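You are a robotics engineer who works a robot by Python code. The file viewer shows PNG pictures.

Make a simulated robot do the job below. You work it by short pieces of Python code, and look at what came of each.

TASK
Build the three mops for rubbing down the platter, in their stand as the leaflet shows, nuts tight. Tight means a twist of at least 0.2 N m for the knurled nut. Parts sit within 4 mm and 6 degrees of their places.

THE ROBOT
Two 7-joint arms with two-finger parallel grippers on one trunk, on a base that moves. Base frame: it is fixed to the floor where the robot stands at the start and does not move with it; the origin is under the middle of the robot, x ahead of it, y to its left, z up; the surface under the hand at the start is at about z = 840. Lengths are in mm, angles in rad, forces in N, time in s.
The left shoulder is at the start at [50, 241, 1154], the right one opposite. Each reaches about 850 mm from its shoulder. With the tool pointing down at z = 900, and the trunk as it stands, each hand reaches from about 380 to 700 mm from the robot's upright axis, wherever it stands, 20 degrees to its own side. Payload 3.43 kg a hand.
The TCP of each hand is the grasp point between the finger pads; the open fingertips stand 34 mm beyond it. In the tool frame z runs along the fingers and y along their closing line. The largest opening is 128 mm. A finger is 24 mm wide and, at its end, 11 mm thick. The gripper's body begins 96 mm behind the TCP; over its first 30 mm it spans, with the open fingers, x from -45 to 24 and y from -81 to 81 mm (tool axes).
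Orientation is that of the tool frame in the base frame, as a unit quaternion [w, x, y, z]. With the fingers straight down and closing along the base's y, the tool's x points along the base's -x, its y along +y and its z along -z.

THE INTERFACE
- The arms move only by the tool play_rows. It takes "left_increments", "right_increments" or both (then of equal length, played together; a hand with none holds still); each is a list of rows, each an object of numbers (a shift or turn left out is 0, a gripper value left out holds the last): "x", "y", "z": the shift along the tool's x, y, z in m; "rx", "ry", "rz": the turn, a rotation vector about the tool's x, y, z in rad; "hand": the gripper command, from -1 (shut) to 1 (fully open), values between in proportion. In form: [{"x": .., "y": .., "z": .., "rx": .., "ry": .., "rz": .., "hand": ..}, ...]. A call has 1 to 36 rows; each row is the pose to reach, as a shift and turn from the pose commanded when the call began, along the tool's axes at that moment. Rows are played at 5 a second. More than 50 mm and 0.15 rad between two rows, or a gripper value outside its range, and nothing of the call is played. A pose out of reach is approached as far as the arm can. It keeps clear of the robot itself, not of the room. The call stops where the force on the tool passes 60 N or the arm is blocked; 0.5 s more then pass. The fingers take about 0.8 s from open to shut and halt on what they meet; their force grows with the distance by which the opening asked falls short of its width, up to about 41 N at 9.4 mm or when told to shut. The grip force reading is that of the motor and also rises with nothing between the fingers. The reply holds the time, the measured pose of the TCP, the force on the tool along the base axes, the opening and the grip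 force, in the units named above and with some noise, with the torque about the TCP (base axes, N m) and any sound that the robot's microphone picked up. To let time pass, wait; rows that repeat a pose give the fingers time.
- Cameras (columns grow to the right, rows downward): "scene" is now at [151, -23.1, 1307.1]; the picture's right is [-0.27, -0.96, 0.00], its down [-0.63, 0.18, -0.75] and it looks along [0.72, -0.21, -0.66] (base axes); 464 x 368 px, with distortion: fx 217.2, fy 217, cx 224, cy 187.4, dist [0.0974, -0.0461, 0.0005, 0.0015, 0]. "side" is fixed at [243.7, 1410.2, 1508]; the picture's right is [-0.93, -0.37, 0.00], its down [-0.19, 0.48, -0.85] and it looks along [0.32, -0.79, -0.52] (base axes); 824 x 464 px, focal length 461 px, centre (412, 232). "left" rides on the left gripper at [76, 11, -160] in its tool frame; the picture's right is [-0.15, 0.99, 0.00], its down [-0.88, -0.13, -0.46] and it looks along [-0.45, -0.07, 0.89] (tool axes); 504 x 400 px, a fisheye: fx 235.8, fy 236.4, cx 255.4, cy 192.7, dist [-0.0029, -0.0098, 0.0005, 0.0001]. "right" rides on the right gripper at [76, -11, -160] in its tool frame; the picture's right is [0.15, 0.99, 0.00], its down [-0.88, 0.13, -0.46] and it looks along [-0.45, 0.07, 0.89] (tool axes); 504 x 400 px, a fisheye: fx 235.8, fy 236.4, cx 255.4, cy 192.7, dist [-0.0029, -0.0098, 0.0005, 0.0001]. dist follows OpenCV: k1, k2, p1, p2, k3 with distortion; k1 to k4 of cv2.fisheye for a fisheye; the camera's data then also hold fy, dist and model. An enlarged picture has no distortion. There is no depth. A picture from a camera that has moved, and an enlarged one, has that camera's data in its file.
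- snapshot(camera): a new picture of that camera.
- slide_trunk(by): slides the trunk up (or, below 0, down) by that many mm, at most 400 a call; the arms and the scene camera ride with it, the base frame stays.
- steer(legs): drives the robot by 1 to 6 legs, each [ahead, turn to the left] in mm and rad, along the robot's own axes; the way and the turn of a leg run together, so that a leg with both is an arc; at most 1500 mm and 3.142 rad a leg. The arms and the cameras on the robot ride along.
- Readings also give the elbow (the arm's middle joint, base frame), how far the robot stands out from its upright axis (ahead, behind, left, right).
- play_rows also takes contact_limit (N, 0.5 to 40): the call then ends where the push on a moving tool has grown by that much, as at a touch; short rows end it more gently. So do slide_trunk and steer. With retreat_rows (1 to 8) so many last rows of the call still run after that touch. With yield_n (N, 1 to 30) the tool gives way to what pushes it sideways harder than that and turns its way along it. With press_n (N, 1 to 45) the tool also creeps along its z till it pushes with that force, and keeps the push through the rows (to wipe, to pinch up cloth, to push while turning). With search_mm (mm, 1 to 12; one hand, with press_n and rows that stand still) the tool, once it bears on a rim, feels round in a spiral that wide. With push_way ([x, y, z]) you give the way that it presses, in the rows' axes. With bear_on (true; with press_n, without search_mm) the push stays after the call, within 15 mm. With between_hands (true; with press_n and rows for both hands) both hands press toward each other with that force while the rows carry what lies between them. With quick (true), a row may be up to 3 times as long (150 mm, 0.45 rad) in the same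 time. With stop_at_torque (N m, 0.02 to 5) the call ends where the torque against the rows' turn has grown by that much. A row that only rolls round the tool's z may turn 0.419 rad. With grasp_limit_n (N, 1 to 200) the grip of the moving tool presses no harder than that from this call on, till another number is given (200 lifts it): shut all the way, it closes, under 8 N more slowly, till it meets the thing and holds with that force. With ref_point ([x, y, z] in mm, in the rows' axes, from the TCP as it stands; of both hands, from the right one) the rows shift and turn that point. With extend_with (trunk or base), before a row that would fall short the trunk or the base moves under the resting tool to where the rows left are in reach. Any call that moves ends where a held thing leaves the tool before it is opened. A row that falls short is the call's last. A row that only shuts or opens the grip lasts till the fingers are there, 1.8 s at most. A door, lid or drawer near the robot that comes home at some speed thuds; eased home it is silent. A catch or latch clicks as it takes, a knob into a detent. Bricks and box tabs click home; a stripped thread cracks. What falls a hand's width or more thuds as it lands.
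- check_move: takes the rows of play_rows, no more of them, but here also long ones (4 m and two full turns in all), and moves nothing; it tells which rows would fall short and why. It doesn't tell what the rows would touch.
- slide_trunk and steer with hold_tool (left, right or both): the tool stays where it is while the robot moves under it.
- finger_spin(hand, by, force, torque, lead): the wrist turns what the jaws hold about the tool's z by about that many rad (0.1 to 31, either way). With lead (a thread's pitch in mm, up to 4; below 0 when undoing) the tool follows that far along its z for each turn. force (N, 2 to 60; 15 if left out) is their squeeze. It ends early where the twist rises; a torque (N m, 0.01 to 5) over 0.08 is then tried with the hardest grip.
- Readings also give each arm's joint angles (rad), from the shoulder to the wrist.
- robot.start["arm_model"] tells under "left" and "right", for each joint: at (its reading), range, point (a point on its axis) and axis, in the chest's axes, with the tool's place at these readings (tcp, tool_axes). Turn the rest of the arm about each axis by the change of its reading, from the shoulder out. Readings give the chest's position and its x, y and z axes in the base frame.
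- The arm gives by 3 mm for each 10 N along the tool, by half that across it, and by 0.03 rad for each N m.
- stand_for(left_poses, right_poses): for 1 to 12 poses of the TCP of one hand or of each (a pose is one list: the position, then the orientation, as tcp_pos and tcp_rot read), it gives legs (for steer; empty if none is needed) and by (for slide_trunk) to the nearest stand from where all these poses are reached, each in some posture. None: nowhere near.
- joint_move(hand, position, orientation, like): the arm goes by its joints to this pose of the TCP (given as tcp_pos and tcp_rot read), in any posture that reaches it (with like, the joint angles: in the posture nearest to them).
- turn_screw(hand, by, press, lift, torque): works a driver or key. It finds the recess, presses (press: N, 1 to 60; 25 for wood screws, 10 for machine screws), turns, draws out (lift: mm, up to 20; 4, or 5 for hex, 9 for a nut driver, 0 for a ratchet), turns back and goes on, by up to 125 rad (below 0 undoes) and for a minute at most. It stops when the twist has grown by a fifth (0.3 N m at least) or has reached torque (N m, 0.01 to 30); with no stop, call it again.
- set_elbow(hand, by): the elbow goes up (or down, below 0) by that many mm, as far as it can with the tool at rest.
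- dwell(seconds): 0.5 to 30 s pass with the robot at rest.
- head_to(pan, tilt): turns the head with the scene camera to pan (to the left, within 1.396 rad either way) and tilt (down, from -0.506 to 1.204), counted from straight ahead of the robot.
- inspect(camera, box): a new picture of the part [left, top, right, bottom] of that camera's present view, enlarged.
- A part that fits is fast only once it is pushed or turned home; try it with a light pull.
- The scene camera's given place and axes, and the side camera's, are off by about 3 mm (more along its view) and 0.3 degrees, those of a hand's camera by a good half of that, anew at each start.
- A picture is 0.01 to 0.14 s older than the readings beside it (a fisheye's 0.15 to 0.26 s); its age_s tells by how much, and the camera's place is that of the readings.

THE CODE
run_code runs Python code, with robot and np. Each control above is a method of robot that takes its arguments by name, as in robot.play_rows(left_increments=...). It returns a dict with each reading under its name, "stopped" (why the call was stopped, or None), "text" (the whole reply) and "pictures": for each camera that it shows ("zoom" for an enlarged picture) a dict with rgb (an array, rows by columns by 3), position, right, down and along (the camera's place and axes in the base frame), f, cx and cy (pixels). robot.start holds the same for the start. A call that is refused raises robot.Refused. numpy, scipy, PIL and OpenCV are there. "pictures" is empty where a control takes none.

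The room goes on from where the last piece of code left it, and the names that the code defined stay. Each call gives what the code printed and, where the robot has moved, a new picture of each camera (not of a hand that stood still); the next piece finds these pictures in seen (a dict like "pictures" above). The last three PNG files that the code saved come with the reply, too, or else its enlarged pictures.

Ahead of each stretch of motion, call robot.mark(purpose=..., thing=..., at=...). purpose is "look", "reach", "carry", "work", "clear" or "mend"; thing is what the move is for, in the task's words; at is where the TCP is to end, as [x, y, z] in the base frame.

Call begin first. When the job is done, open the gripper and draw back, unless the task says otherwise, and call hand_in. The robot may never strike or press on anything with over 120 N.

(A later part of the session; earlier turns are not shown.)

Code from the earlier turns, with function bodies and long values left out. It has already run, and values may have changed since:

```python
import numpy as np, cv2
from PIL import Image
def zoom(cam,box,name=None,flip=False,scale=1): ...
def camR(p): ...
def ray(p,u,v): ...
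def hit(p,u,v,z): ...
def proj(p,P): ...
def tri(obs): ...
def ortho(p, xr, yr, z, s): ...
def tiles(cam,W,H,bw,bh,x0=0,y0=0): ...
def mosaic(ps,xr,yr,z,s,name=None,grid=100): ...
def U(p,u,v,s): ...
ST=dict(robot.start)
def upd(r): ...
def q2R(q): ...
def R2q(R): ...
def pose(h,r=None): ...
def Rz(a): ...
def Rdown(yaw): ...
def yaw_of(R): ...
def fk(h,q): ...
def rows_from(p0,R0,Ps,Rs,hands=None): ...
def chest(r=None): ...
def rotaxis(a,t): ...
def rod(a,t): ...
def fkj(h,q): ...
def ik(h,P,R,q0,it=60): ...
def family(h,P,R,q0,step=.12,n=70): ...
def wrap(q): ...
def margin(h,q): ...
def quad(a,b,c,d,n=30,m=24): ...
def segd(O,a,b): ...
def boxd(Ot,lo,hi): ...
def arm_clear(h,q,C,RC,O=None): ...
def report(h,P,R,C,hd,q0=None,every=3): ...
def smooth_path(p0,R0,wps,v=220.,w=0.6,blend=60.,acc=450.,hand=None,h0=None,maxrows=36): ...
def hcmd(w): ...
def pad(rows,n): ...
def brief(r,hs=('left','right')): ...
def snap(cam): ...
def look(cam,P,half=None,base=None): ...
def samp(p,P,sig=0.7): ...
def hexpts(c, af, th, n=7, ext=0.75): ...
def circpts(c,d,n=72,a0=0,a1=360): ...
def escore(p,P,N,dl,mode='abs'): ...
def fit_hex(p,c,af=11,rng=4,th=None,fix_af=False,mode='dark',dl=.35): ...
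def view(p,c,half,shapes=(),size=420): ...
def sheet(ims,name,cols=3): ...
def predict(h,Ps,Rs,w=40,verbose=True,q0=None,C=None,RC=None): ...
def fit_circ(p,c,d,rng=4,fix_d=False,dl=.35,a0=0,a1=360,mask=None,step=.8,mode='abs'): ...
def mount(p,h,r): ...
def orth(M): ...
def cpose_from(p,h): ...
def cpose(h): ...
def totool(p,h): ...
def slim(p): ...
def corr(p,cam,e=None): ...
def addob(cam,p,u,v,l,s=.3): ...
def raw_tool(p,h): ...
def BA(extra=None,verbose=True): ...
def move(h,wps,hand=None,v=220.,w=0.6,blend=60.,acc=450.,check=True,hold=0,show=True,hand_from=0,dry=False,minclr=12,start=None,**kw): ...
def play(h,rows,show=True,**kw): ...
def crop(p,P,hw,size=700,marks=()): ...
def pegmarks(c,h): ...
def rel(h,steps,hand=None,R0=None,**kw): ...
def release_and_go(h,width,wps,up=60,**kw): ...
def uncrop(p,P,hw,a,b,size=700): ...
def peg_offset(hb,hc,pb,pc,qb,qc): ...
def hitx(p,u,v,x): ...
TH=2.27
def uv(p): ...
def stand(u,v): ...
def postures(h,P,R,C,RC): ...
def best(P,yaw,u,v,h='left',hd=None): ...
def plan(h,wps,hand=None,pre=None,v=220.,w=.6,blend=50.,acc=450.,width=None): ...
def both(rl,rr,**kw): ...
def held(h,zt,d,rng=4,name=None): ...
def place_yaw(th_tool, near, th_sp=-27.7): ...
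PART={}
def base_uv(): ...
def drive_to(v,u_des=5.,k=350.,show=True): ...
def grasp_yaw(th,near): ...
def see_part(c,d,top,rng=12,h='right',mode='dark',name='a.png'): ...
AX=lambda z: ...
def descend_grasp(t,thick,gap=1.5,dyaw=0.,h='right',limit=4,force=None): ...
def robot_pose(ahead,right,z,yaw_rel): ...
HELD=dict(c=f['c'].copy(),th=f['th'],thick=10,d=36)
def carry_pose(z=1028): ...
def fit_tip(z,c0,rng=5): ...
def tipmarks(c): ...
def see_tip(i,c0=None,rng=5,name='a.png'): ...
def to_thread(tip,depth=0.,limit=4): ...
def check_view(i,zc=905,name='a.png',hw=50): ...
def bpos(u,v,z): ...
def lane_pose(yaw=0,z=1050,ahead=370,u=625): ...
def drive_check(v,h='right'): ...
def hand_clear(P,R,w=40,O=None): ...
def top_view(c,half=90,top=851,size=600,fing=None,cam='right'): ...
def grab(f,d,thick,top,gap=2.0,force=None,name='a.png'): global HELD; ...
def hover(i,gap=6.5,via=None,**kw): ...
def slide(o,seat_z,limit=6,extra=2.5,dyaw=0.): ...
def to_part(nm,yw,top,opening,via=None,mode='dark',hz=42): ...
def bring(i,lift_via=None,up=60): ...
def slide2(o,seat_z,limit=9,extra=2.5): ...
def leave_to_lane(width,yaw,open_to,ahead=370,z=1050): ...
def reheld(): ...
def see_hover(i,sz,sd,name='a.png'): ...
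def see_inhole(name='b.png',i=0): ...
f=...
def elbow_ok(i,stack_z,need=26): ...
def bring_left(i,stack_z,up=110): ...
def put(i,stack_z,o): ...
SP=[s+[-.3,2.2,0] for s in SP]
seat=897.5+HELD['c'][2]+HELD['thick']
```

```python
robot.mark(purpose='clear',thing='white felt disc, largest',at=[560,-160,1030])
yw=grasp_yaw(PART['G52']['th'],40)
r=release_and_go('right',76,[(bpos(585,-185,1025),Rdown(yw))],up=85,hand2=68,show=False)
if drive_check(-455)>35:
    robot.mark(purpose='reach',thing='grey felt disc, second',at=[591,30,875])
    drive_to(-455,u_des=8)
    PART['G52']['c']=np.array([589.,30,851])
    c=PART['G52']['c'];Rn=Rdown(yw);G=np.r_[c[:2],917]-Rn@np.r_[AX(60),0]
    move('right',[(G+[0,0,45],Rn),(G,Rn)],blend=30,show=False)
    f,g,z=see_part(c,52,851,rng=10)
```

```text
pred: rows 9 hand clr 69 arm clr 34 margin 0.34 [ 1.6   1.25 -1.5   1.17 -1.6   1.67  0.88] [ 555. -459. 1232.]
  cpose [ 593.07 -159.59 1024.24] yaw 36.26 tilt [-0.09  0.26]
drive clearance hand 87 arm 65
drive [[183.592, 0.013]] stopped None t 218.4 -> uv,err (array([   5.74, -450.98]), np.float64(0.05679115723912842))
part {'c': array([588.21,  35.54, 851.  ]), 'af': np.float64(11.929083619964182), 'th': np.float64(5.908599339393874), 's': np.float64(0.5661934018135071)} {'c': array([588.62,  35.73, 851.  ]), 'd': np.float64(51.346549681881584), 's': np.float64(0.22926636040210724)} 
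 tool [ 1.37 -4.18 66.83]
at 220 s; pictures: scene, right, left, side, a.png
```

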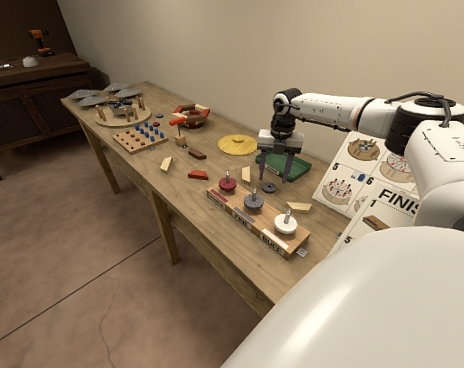

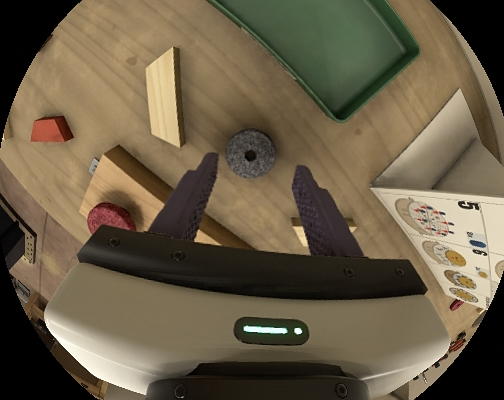

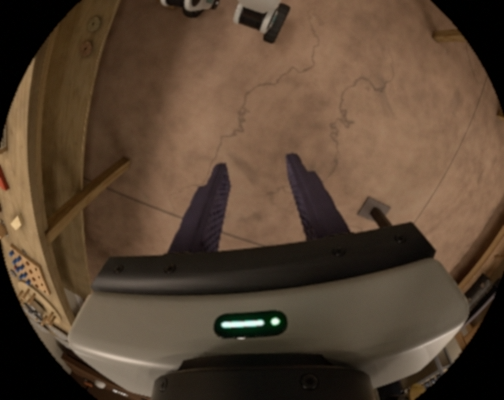

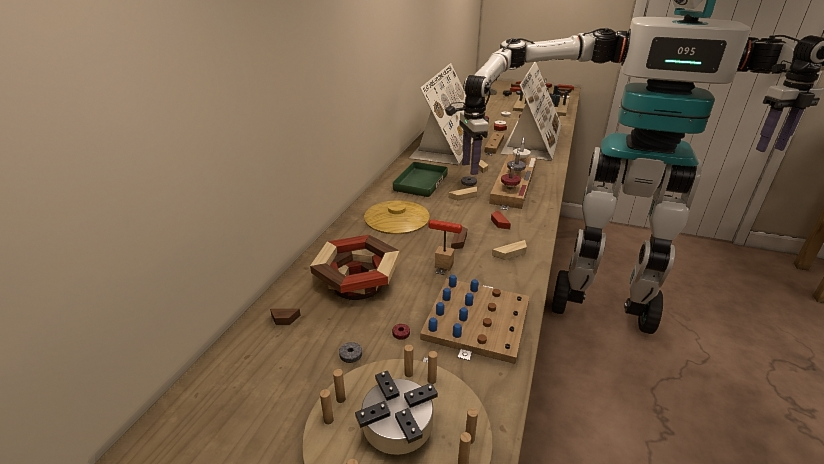

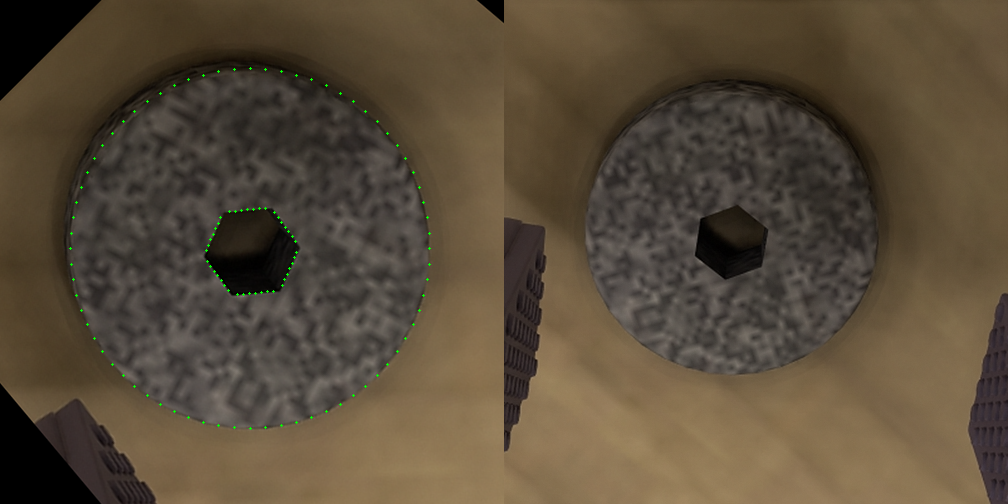

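```python
def safe_down(D,w):
    P,R=cpose('right');hc,ac,mg,q=predict('right',[P-[0,0,k] for k in np.linspace(0,D,4)],[R]*4,w,verbose=False);print('down clearance %.0f %.0f margin %.2f'%(hc,ac,mg))
    if min(hc,ac)<12: raise RuntimeError('clearance')
safe_down(43,68)
r=grab(f,52,12,851,gap=3,name=None)
robot.mark(purpose='carry',thing='grey felt disc, second',at=[447,-17,946])
P,R=cpose('right')
hover(1,via=[(P+[0,0,150],R)],show=False);print(cpose('right')[0],ST['right_joint angles'],ST['right_gripper_width'])
out=see_hover(1,909.5,59.4)
```

```text
down clearance 94 27 margin 0.60
shift [ 2.27 -6.06] 42.32883348507154
t 223.8 stopped: None
  right [587.1  36.7 876.3] yaw 36.4 z-axis [0. 0.] w 50.6 gf 24.0 F [0.6, -0.1, 0.3] T [-0.01, -0.01, 0.02] 
     q [1.264, 1.18, -1.503, 1.037, -1.56, 1.325, 0.827] elb [536.7, -252.3, 1186.4]
  base [22.9, -453.0, 1.612] chest [24.6, -452.2, 1227.1] out [541.0, 280.0, 574.0, 663.0]
  TEXT: ["right joints allow a turn about the tool's z of: [2.094, -3.84]"]
  cpose [586.73  37.95 876.44]
held {'c': array([-1.68,  1.83, 25.44]), 'af': np.float64(12.078285564124146), 'th': np.float64(-29.854572195471434), 's': np.float64(0.42505645751953125)} {'c': array([-1.06,  1.8 , 25.44]), 'd': np.float64(51.98573021908362), 's': np.float64(0.2621649205684662)}
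[ 445.    -16.1  1008.17] [1.452, 1.353, -1.388, 1.761, -1.581, 1.644, 0.923] 50.8
held moved [ 0.01 -0.03] th 29.3 s 0.44
gap 8.2 {'rim': array([0.47, 4.25]), 'nb0': array([0.77, 1.8 ])}
at 227 s; pictures: scene, right, side, a.png
```

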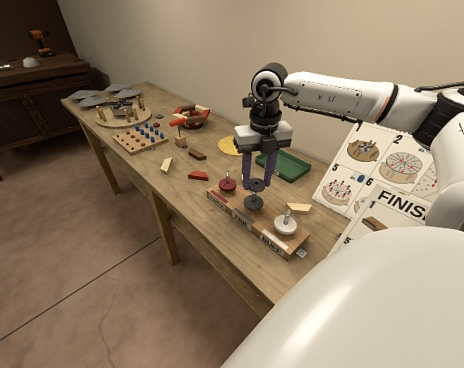

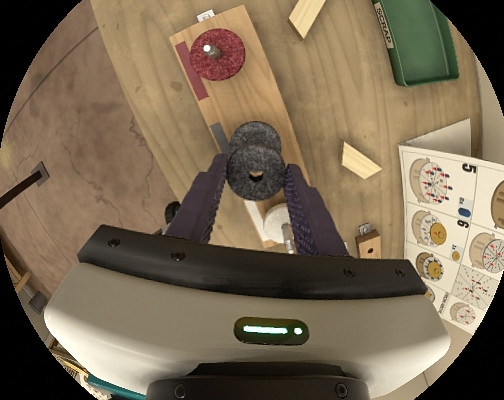

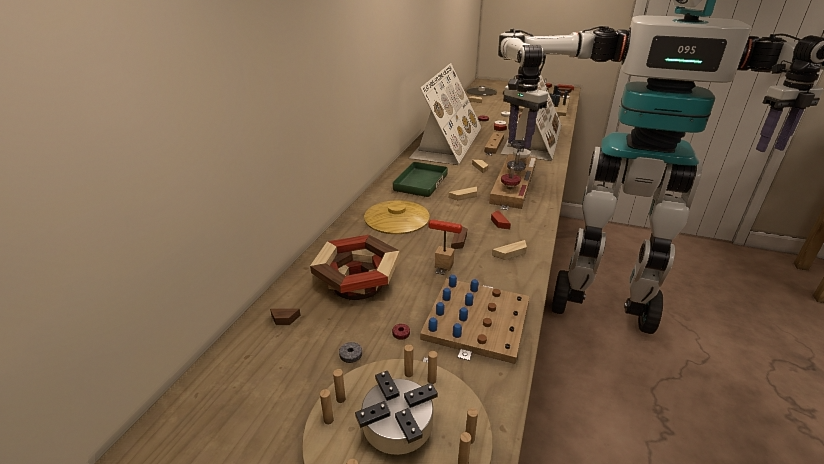

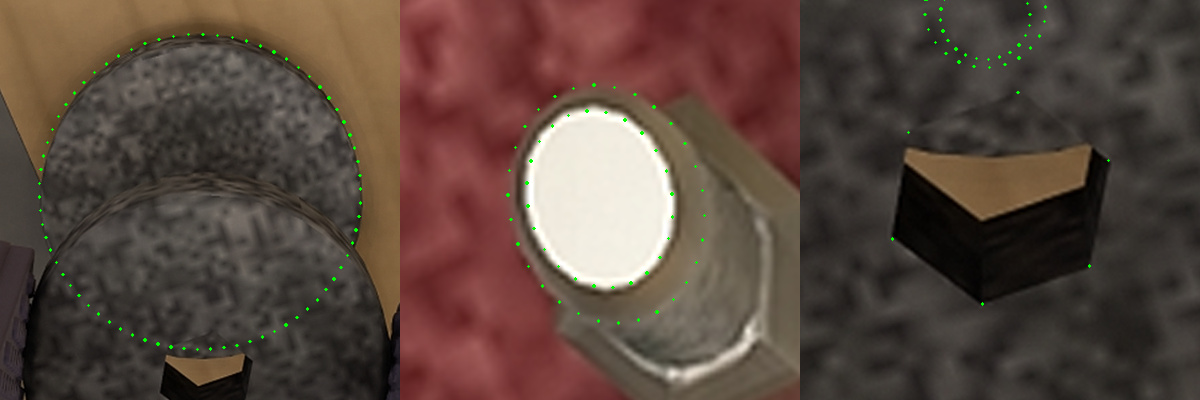

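```python
def head_depth(hole_cam,tip_cam,zh,i):
    """triangulate hole and tip with the head camera too; returns tip minus hole"""
    c=np.array([444.1+4.58*i,96.6-114.9*i,hole_cam[2]]);zs=look('scene',c)
    hx=fit_hex(zs,c,12,6,th=-27.7,mode='dark',fix_af=True)
    tp,s=fit_tip(zs,np.r_[hx['c'][:2],tip_cam[2]]+np.r_[(tip_cam-hole_cam)[:2],0],3.6)
    A=tri([(zs,*proj(zs,hx['c'])[0]),(zh,*proj(zh,hole_cam)[0])])[0];B=tri([(zs,*proj(zs,tp)[0]),(zh,*proj(zh,tip_cam)[0])])[0]
    return B-A,hx['s'],s,crop(zs,hx['c'],11,400,[circpts(tp,5.8,20)[0],hexpts(hx['c'],12,hx['th'],2,1)[0]])
def put(i,stack_z,o,use_head=False):
    seat=stack_z+HELD['c'][2]+HELD['thick'];P,R=cpose('right');D=P[2]-seat+2.5
    hc,ac,mg,q=predict('right',[P-[0,0,k] for k in np.linspace(0,D,6)],[R]*6,HELD['d'],verbose=False)
    if min(hc,ac)<14: raise RuntimeError('clearance %.0f %.0f'%(hc,ac))
    D1=(P+R@HELD['c'])[2]-(SP[i][2]-3.5)
    r=rel('right',[(o[0],o[1],-k) for k in(1.5,4,9,(9+D1)/2,D1)],contact_limit=5,show=False)
    print('clr %.0f'%min(hc,ac),'thread stage stopped',bool(r['stopped']))
    o2,s,im=see_inhole(None,i)
    if s<.6 or np.linalg.norm(o2[:2])>2.6 or o2[2]<-1: im.save('b.png');raise RuntimeError('look at the hole')
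    zh=zoom('right',[213,130,297,214]);P,R=cpose('right');hole=P+R@HELD['c']
    o3,s1,s2,im2=head_depth(hole,hole+o2,zh,i);print('with head camera',o3,'s %.2f %.2f'%(s1,s2))
    if use_head and np.linalg.norm((o3-o2)[:2])<1.1 and s1>.25 and s2>.3: o2=(o2+2*o3)/3
    D=P[2]-seat+2.5
    ks=[.5,2,5]+list(np.linspace(5,D,max(2,int(np.ceil((D-5)/9))+1))[1:])
    r=rel('right',[(o2[0],o2[1],-k) for k in ks],contact_limit=7,show=False)
    ab=cpose('right')[0][2]-seat;print('stopped',bool(r['stopped']),'F',r['right_ft_force'],'above seat by %.1f'%ab,'elbow',r['right_elbow'],'chest z',r['chest position'][2])
    if ab>4:
        r=upd(robot.play_rows(right_increments=[{},{}],press_n=8,search_mm=1.5));ab=cpose('right')[0][2]-seat
        print([l for l in r['text'].split('\n') if 'first touch' in l],r['stopped'],'above %.1f'%ab)
    r['above']=ab
    c=np.array([444.1+4.58*i,96.6-114.9*i,stack_z+15]);a=look('scene',c,half=70);b=look('side',c)
    sheet([im,im2,crop(a,c,50,400),crop(b,c,50,400)],'a.png',4)
    return r
def hover_off(i,stack_z,stack_d):
    out=see_hover(i,stack_z-11,stack_d-.2,'c.png')
    v=[out[k] for k in out if k!='tip'];o=np.mean(v,0)
    if max(np.linalg.norm((a-o)[:2]) for a in v)>1.4: raise RuntimeError('estimates disagree')
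    return o
o=hover_off(1,909.5,60)
r=put(1,909.5,o)
```

```text
held moved [ 0. -0.] th 29.2 s 0.43
tip score 0.09 n 24
gap 8.2 {'rim': array([0.04, 2.37]), 'nb0': array([0.8 , 1.78]), 'tip': array([-2.06, -0.03])}
clr 49 thread stage stopped False
held moved [ 0.04 -0.05] th 29.1 s 0.53
in hole: offset [-0.99  0.6   5.52] tool [ 0.06 -1.17 -5.52] s 1.00
with head camera [-0.52  0.94  7.13] s 0.09 0.30
stopped True F [0.1, -0.2, 1.1] above seat by 34.8 elbow [555.7, -292.6, 1218.5] chest z 1228.2
['the right tool went since the first touch: [-0.2, -0.9, -33.0]'] stopped in row 2 (right hand): it sank and bears again, or is held from two sides; the commanded pose is now the measured one above 1.1
at 235 s; pictures: scene, right, side, c.png, a.png
```

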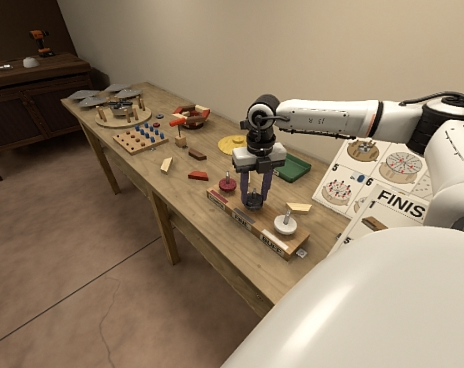

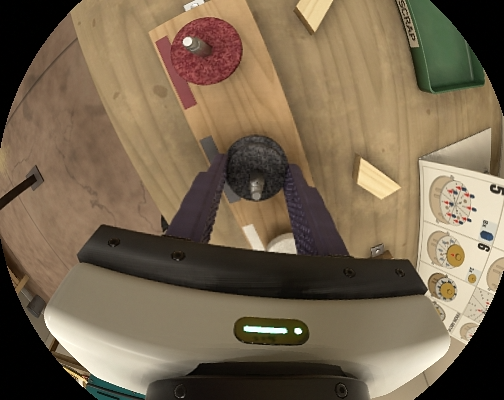

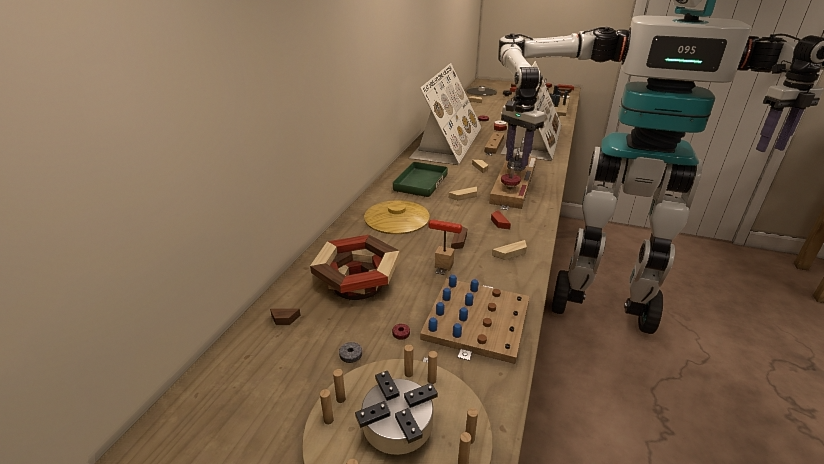

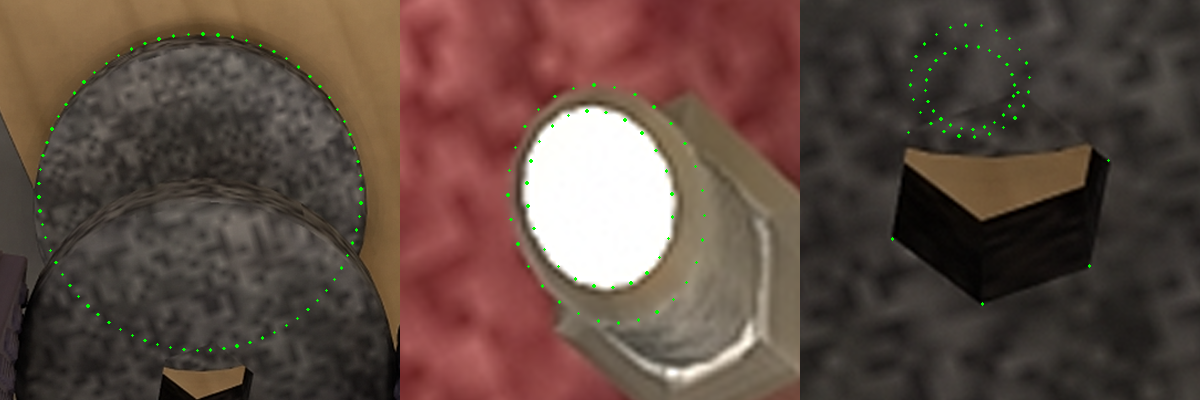

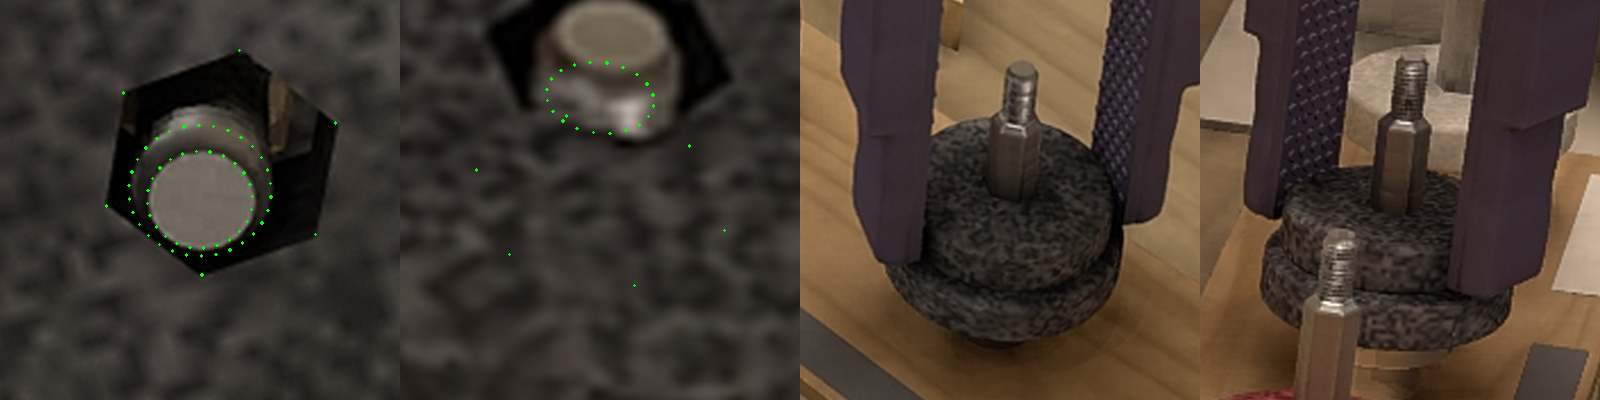

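```python
def put(i,stack_z,o):
    seat=stack_z+HELD['c'][2]+HELD['thick'];P,R=cpose('right');D=P[2]-seat+2.5
    hc,ac,mg,q=predict('right',[P-[0,0,k] for k in np.linspace(0,D,6)],[R]*6,HELD['d'],verbose=False)
    if min(hc,ac)<14: raise RuntimeError('clearance %.0f %.0f'%(hc,ac))
    D1=(P+R@HELD['c'])[2]-(SP[i][2]-2.)
    r=rel('right',[(o[0],o[1],-k) for k in(1.5,4,9,(9+D1)/2,D1)],contact_limit=5,show=False)
    print('clr %.0f'%min(hc,ac),'thread stage stopped',bool(r['stopped']))
    o2,s,im=see_inhole(None,i)
    if s<.6 or np.linalg.norm(o2[:2])>2.6 or o2[2]<-2: im.save('b.png');raise RuntimeError('look at the hole')
    P,R=cpose('right');D=P[2]-seat+2.5
    ks=[.3,1.2,3,6]+list(np.linspace(6,D,max(2,int(np.ceil((D-6)/9))+1))[1:])
    r=rel('right',[(o2[0],o2[1],-k) for k in ks],contact_limit=7,show=False)
    ab=cpose('right')[0][2]-seat;print('stopped',bool(r['stopped']),'F',r['right_ft_force'],'above seat by %.1f'%ab,'elbow',r['right_elbow'],'chest z',r['chest position'][2])
    if ab>4:
        see_inhole(None,i)
        r=upd(robot.play_rows(right_increments=[{},{}],press_n=8,search_mm=1.5));ab=cpose('right')[0][2]-seat
        print([l for l in r['text'].split('\n') if 'first touch' in l],r['stopped'],'above %.1f'%ab)
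    r['above']=ab
    c=np.array([444.1+4.58*i,96.6-114.9*i,stack_z+15]);a=look('scene',c,half=70);b=look('side',c)
    sheet([im,crop(a,c,50,400),crop(b,c,50,400)],'a.png',4)
    return r
robot.mark(purpose='clear',thing='grey felt disc, second',at=[630,-60,1050])
yw=grasp_yaw(PART['R52']['th'],35)
r=leave_to_lane(68,yw,68)
if drive_check(-1020)>40:
    robot.mark(purpose='reach',thing='red felt disc, second',at=[710,-634,876])
    drive_to(-1020,u_des=8)
    c=PART['R52']['c'];Rn=Rdown(yw);G=np.r_[c[:2],917]-Rn@np.r_[AX(60),0]
    move('right',[(G+[0,0,62],Rn),(G,Rn)],blend=40,show=False);print(ST['right_joint angles'])
    f,g,z=see_part(c,52,851,rng=8);safe_down(43,68)
```

```text
pred: rows 9 hand clr 92 arm clr 49 margin 0.25 [ 1.5   1.53 -1.31  1.36 -1.61  1.76  0.93] [ 570. -349. 1231.]
  cpose [ 627.64  -58.63 1050.04] yaw 28.98 tilt [0.14 0.01]
drive clearance hand 78 arm 66
drive [[-566.017, 0.002]] stopped None t 240.7 -> uv,err (array([    5.32, -1019.51]), np.float64(-0.31579907243309835))
[1.173, 1.47, -1.389, 1.094, -1.51, 1.363, 0.71]
part {'c': array([ 711.32, -636.18,  851.  ]), 'af': np.float64(11.871538230412716), 'th': np.float64(-1.602806102292945), 's': np.float64(0.46861186623573303)} {'c': array([ 711.52, -635.91,  851.  ]), 'd': np.float64(50.9313586280055), 's': np.float64(0.40317219495773315)} 
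 tool [-0.28  2.82 64.91]
down clearance 38 98 margin 0.65
at 242 s; pictures: scene, right, left, side, a.png
```

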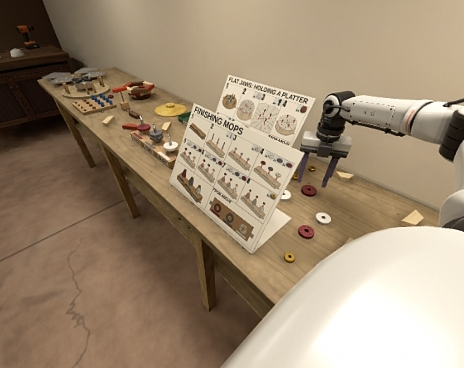

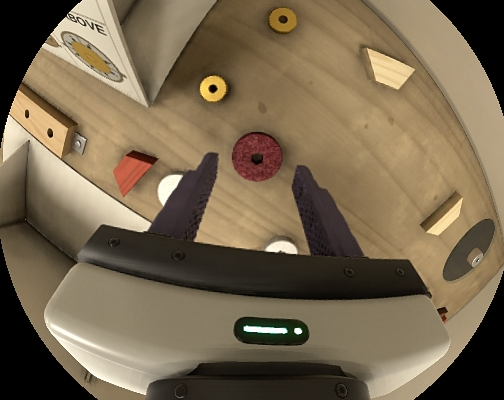

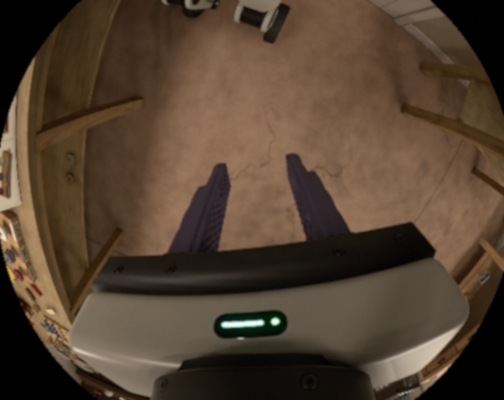

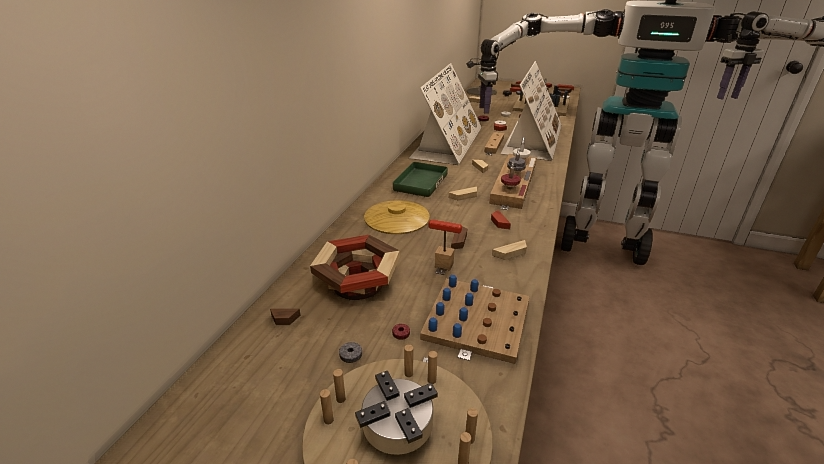

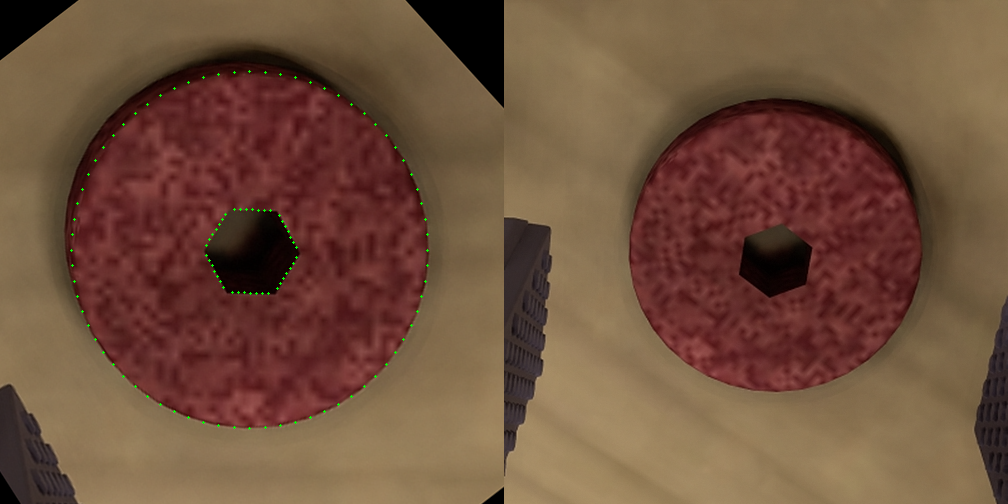

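```python
def elbow_check(stack_z,need=24):
    P,R=cpose('right');D=P[2]-(stack_z+HELD['c'][2]+HELD['thick'])
    hc,ac,mg,q=predict('right',[P-[0,0,k] for k in np.linspace(0,D,5)],[R]*5,HELD['d'],verbose=False)
    if ac<need or ST['right_joint angles'][0]<1.25:
        r=upd(robot.set_elbow(hand='right',by=60));print('clearance %.0f: elbow up'%ac,r['right_elbow'],r['right_joint angles'])
r=grab(f,52,12,851,gap=3,name=None)
robot.mark(purpose='carry',thing='red felt disc, second',at=[442,98,946])
bring(0);elbow_check(909.5)
o=hover_off(0,909.5,60);print(o)
```

```text
shift [0.62 0.94] 40.41423350808931
t 246.4 stopped: None
  right [ 712.7 -634.5  876.8] yaw 29.2 z-axis [0.11 0.03] w 50.8 gf 23.3 F [-0.1, -0.5, -0.3] T [0.0, -0.02, -0.01] 
     q [1.093, 1.426, -1.419, 1.035, -1.463, 1.26, 0.682] elb [586.3, -892.9, 1203.2]
  base [46.6, -1020.1, 1.609] chest [45.4, -1019.2, 1229.3] out [431.0, 280.0, 574.0, 766.0]
  TEXT: ["right joints allow a turn about the tool's z of: [2.269, -3.665]"]
  cpose [ 713.08 -633.43  876.18]
held {'c': array([-2.73,  1.84, 25.18]), 'af': np.float64(12.023675760616712), 'th': np.float64(-28.886289082203838), 's': np.float64(0.3714205026626587)} {'c': array([-2.23,  1.73, 25.18]), 'd': np.float64(51.734276194274955), 's': np.float64(0.3729136884212494)}
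drive clearance hand 58 arm 61
drive [[611.409, 0.004]] stopped None t 252.0 -> uv,err (array([   9.47, -417.6 ]), np.float64(-0.5049657391054194))
[ 441.37  100.68 1005.24] [1.332, 1.065, -1.18, 1.4, -1.714, 1.73, 0.794] 50.8
held moved [ 0.05 -0.06] th 29.0 s 0.40
tip score 0.20 n 32
gap 5.6 {'rim': array([-1.83,  1.62]), 'tip': array([-4.23, -0.78])}
[ -1.83   1.62 -81.55]
at 254 s; pictures: scene, right, left, side, c.png
```

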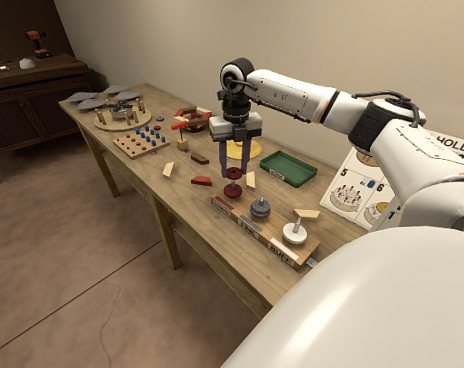

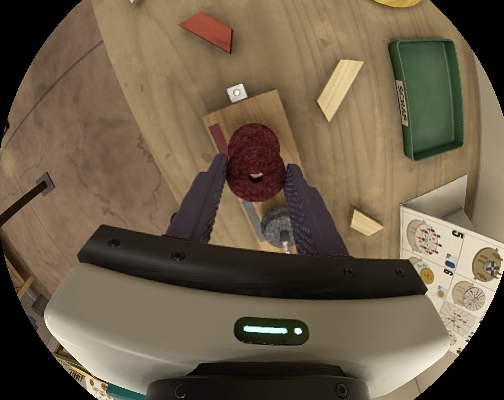

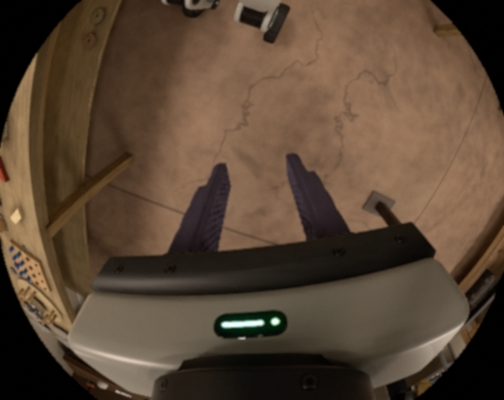

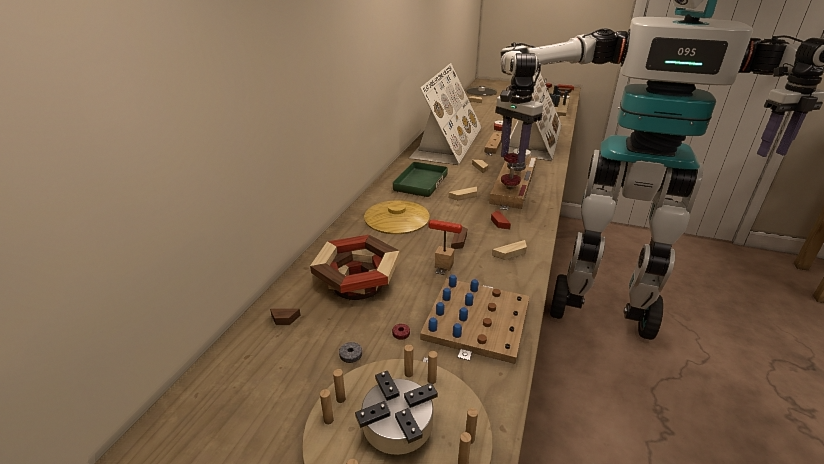

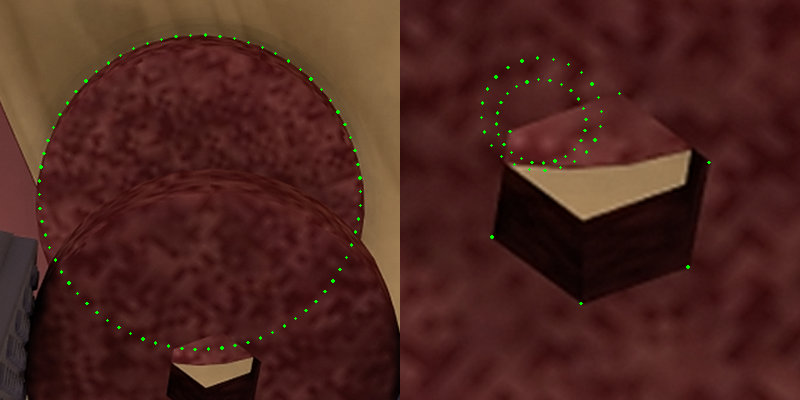

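```python
r=put(0,909.5,[-1.55,2.1])
```

```text
clr 41 thread stage stopped False
held moved [ 0.09 -0.  ] th -29.6 s 0.48
in hole: offset [-0.48 -0.2   2.61] tool [-0.39 -0.34 -2.61] s 0.80
stopped True F [-0.6, 0.1, -0.6] above seat by 36.2 elbow [518.9, -185.5, 1189.6] chest z 1229.2
held moved [0.04 0.06] th 27.0 s 0.52
in hole: offset [-0.26 -1.1   4.78] tool [-1.1   0.25 -4.78] s 1.02
['the right tool went since the first touch: [0.3, -0.2, -33.4]'] stopped in row 2 (right hand): it sank and bears again, or is held from two sides; the commanded pose is now the measured one above 1.0
at 263 s; pictures: scene, right, side, a.png
```

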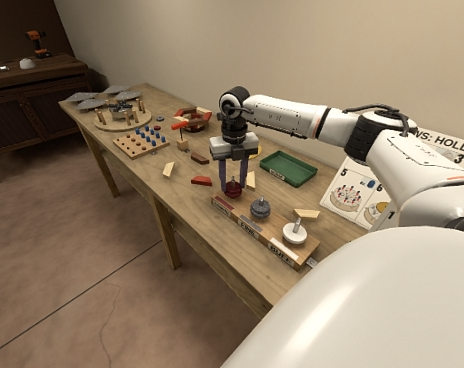

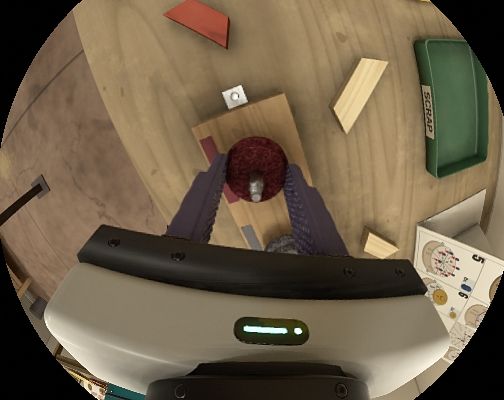

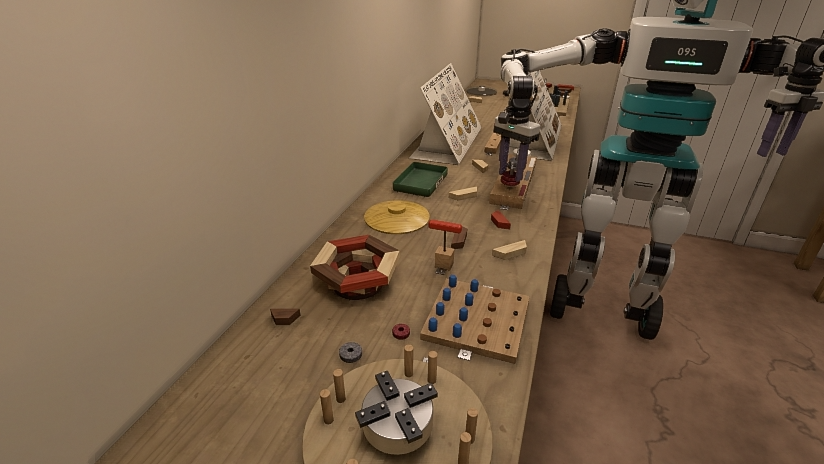

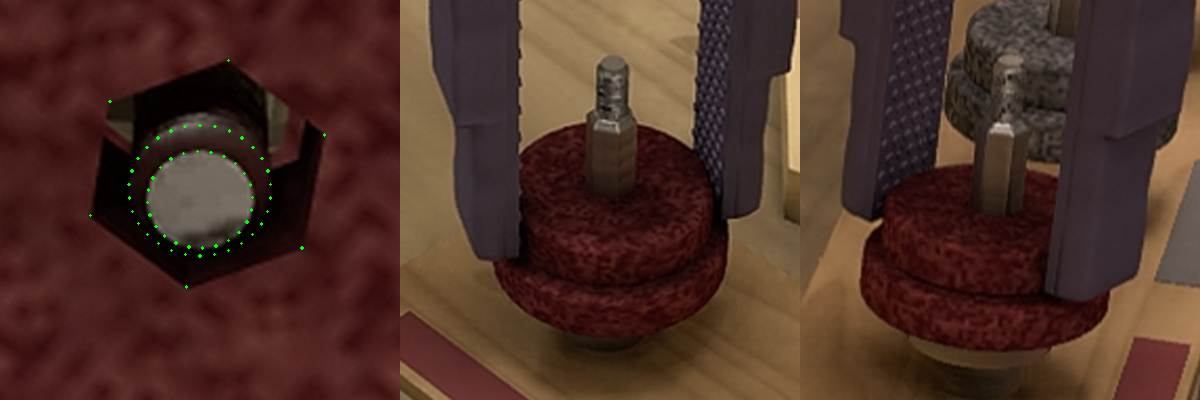

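```python
def put(i,stack_z,o):
    seat=stack_z+HELD['c'][2]+HELD['thick'];P,R=cpose('right');D=P[2]-seat+2.5
    hc,ac,mg,q=predict('right',[P-[0,0,k] for k in np.linspace(0,D,6)],[R]*6,HELD['d'],verbose=False)
    if min(hc,ac)<14: raise RuntimeError('clearance %.0f %.0f'%(hc,ac))
    ks=[1.5,4,8,13]+list(np.linspace(13,D,max(2,int(np.ceil((D-13)/8))+1))[1:])
    r=rel('right',[(o[0],o[1],-k) for k in ks],contact_limit=5,show=False)
    ab=cpose('right')[0][2]-seat;print('clr %.0f'%min(hc,ac),'stopped',bool(r['stopped']),'F',r['right_ft_force'],'above seat by %.1f'%ab,'chest z',r['chest position'][2])
    ims=[]
    if ab>3.5:
        o2,s,im=see_inhole(None,i);ims.append(im)
        if s<.6 or np.linalg.norm(o2[:2])>2.8 or o2[2]<1: im.save('b.png');raise RuntimeError('look at the hole')
        r=upd(robot.play_rows(right_increments=[{},{}],press_n=8,search_mm=2.5));ab=cpose('right')[0][2]-seat
        print([l for l in r['text'].split('\n') if 'first touch' in l],r['stopped'],'t',r['time_s'],'above %.1f'%ab)
    r['above']=ab
    c=np.array([444.1+4.58*i,96.6-114.9*i,stack_z+15]);a=look('scene',c,half=70);b=look('side',c)
    sheet(ims+[crop(a,c,50,400),crop(b,c,50,400)],'a.png',4)
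    return r
def near_part(nm,yw,top,opening,hz=42,rng=8):
    c=PART[nm]['c'];Rn=Rdown(yw);G=np.r_[c[:2],top+24+hz]-Rn@np.r_[AX(60),0]
    move('right',[(G+[0,0,62],Rn),(G,Rn)],blend=40,w=.72,show=False);print(ST['right_joint angles'])
    f,g,z=see_part(c,PART[nm]['d'],top,rng=rng,name=None);P,R=cpose('right')
    zz=look('right',f['c'],half=75)
    mk=[np.array([f['c']+R@[x,s*(opening/2+y),0] for s in(1,-1) for x in np.linspace(-12,12,9) for y in(0,11)])]
    sheet([view(z,f['c'],PART[nm]['d']/2+10,[hexpts(f['c'],f['af'],f['th'])[0],circpts(g['c'],g['d'])[0]],450),view(zz,f['c'],75,mk,450)],'a.png')
    safe_down(hz+1,opening);return f
robot.mark(purpose='clear',thing='red felt disc, second',at=[630,-30,1050])
yw=grasp_yaw(PART['W52']['th'],90)
r=leave_to_lane(68,yw,68)
if drive_check(-1000)>40:
    robot.mark(purpose='reach',thing='white felt disc, second',at=[622,-589,876])
    drive_to(-1000,u_des=12)
    PART['W52']['c']=PART['W52']['c']+[2,-2,0]
    f=near_part('W52',yw,851,68)
```

```text
pred: rows 10 hand clr 96 arm clr 45 margin 0.24 [ 1.33  1.53 -1.13  1.36 -1.62  1.76 -0.26] [ 573. -315. 1230.]
  cpose [ 634.91  -28.16 1050.5 ] yaw 96.83 tilt [ 0.02 -0.07]
drive clearance hand 65 arm 66
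drive [[-584.184, 0.015]] stopped None t 269.5 -> uv,err (array([    6.92, -1001.96]), np.float64(0.137173169551001))
[1.049, 1.482, -1.239, 1.401, -1.587, 1.381, -0.175]
part {'c': array([ 624.01, -590.31,  851.  ]), 'af': np.float64(11.771404427292772), 'th': np.float64(7.71173536516423), 's': np.float64(0.9050483703613281)} {'c': array([ 623.88, -589.92,  851.  ]), 'd': np.float64(50.317467770966715), 's': np.float64(0.8001299500465393)} 
 tool [ 1.34  0.32 66.1 ]
down clearance 27 43 margin 0.63
at 271 s; pictures: scene, right, left, side, a.png
```

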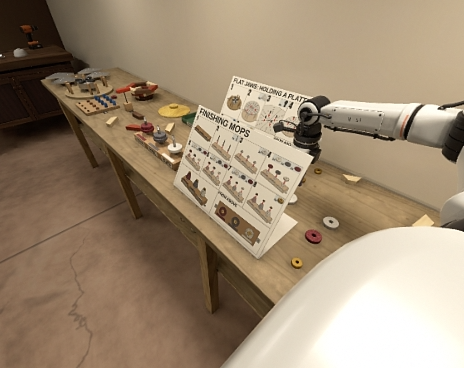

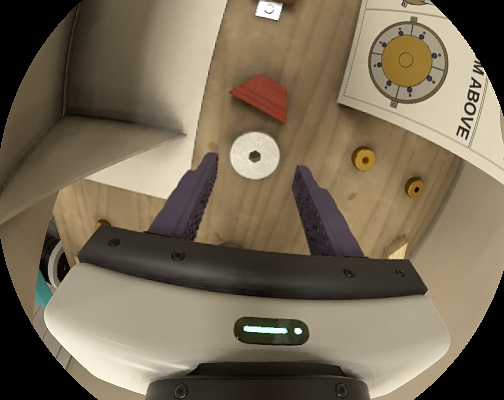

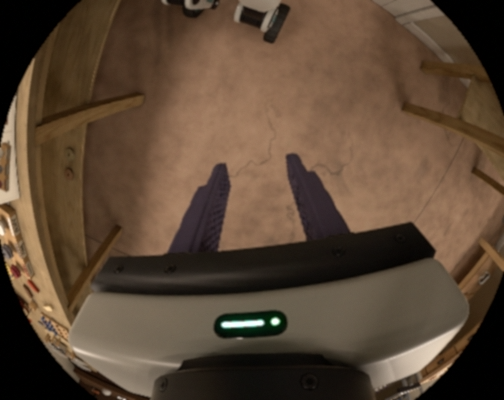

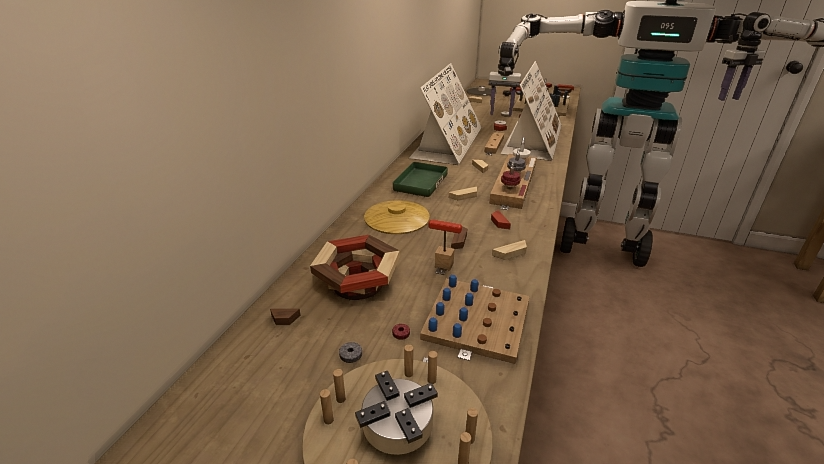

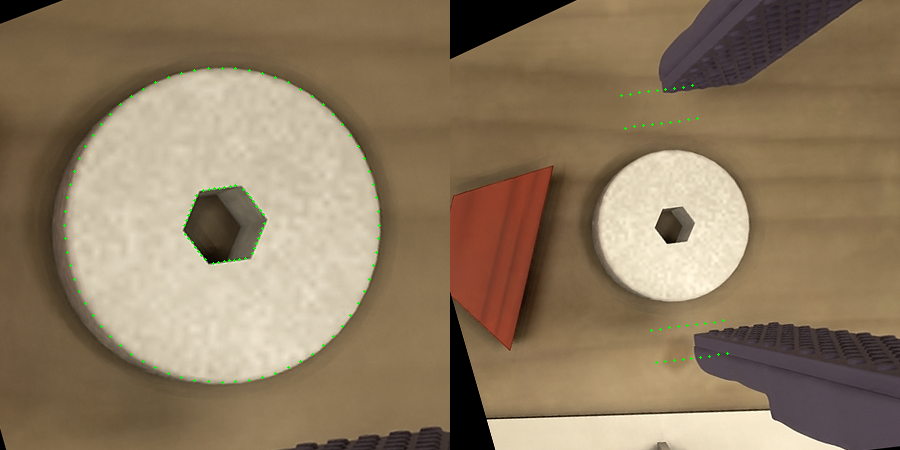

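```python
b=snap('right');cs={}
for nm in('n2','n3'):
    z=look('right',PART[nm]['c'],base=b);g=fit_circ(z,PART[nm]['c']+[2,-2,0],8.6,5);cs[nm]=g['c'];print(nm,g)
old=np.array([621.6,-588.92,851])
print([np.linalg.norm(a[:2]-c_[:2])/np.linalg.norm(a0[:2]-c0[:2]) for a,c_,a0,c0 in[(f['c'],cs['n2'],old,PART['n2']['c']),(f['c'],cs['n3'],old,PART['n3']['c'])]])
print(cpose('right')[0],pose('right')[0])
z=look('right',f['c'],half=36);print(fit_hex(z,f['c'],12,.8,th=7.5,dl=.2),fit_circ(z,f['c'],51,.8,dl=.25,mask=lambda N:np.abs(N[:,0])>.8))
```

```text
n2 {'c': array([ 739.42, -558.18,  853.  ]), 'd': np.float64(8.519874439949742), 's': np.float64(0.5878668427467346)}
n3 {'c': array([ 831.41, -568.08,  853.  ]), 'd': np.float64(8.47263961447042), 's': np.float64(0.6785922646522522)}
[np.float64(0.972350952569797), np.float64(0.9734713648447821)]
[ 623.8  -591.53  917.1 ] [ 623.7 -590.7  918.3]
{'c': array([ 624.01, -590.33,  851.  ]), 'af': np.float64(11.780533381849466), 'th': np.float64(7.2797672726266), 's': np.float64(0.8312762379646301)} {'c': array([ 623.85, -589.85,  851.  ]), 'd': np.float64(50.43360580439267), 's': np.float64(0.7333042621612549)}
at 271 s; pictures: 764_zoom.png, 765_zoom.png, 768_zoom.png
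```

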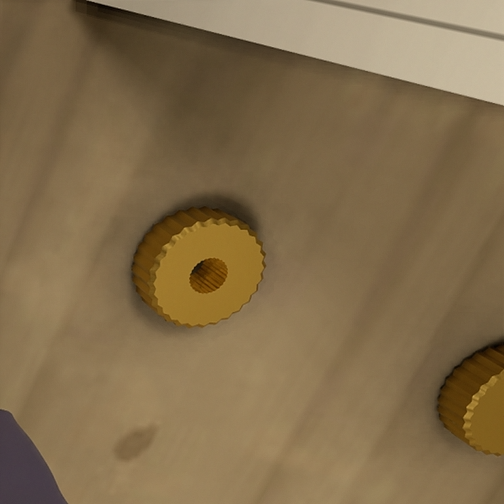

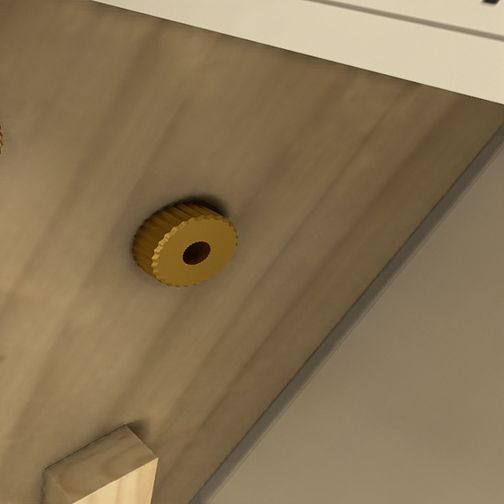

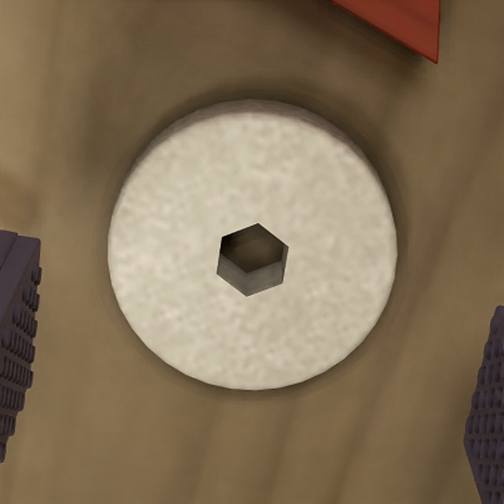

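```python
print(snap('right')['age_s'])
r=upd(robot.dwell(seconds=.5));print(cpose('right')[0],pose('right')[0],snap('right')['age_s'])
f,g,z=see_part(f['c'],52,851,rng=4,name='a.png')
```

```text
0.234
[ 623.79 -591.5   917.55] [ 623.7 -590.7  918.7] 0.209
part {'c': array([ 624.66, -591.93,  851.  ]), 'af': np.float64(12.012330731694405), 'th': np.float64(7.37965867978653), 's': np.float64(0.9062305688858032)} {'c': array([ 624.52, -591.5 ,  851.  ]), 'd': np.float64(51.376782048741845), 's': np.float64(0.8028883337974548)} 
 tool [-0.42  0.74 66.55]
at 271 s; pictures: scene, side, a.png
```

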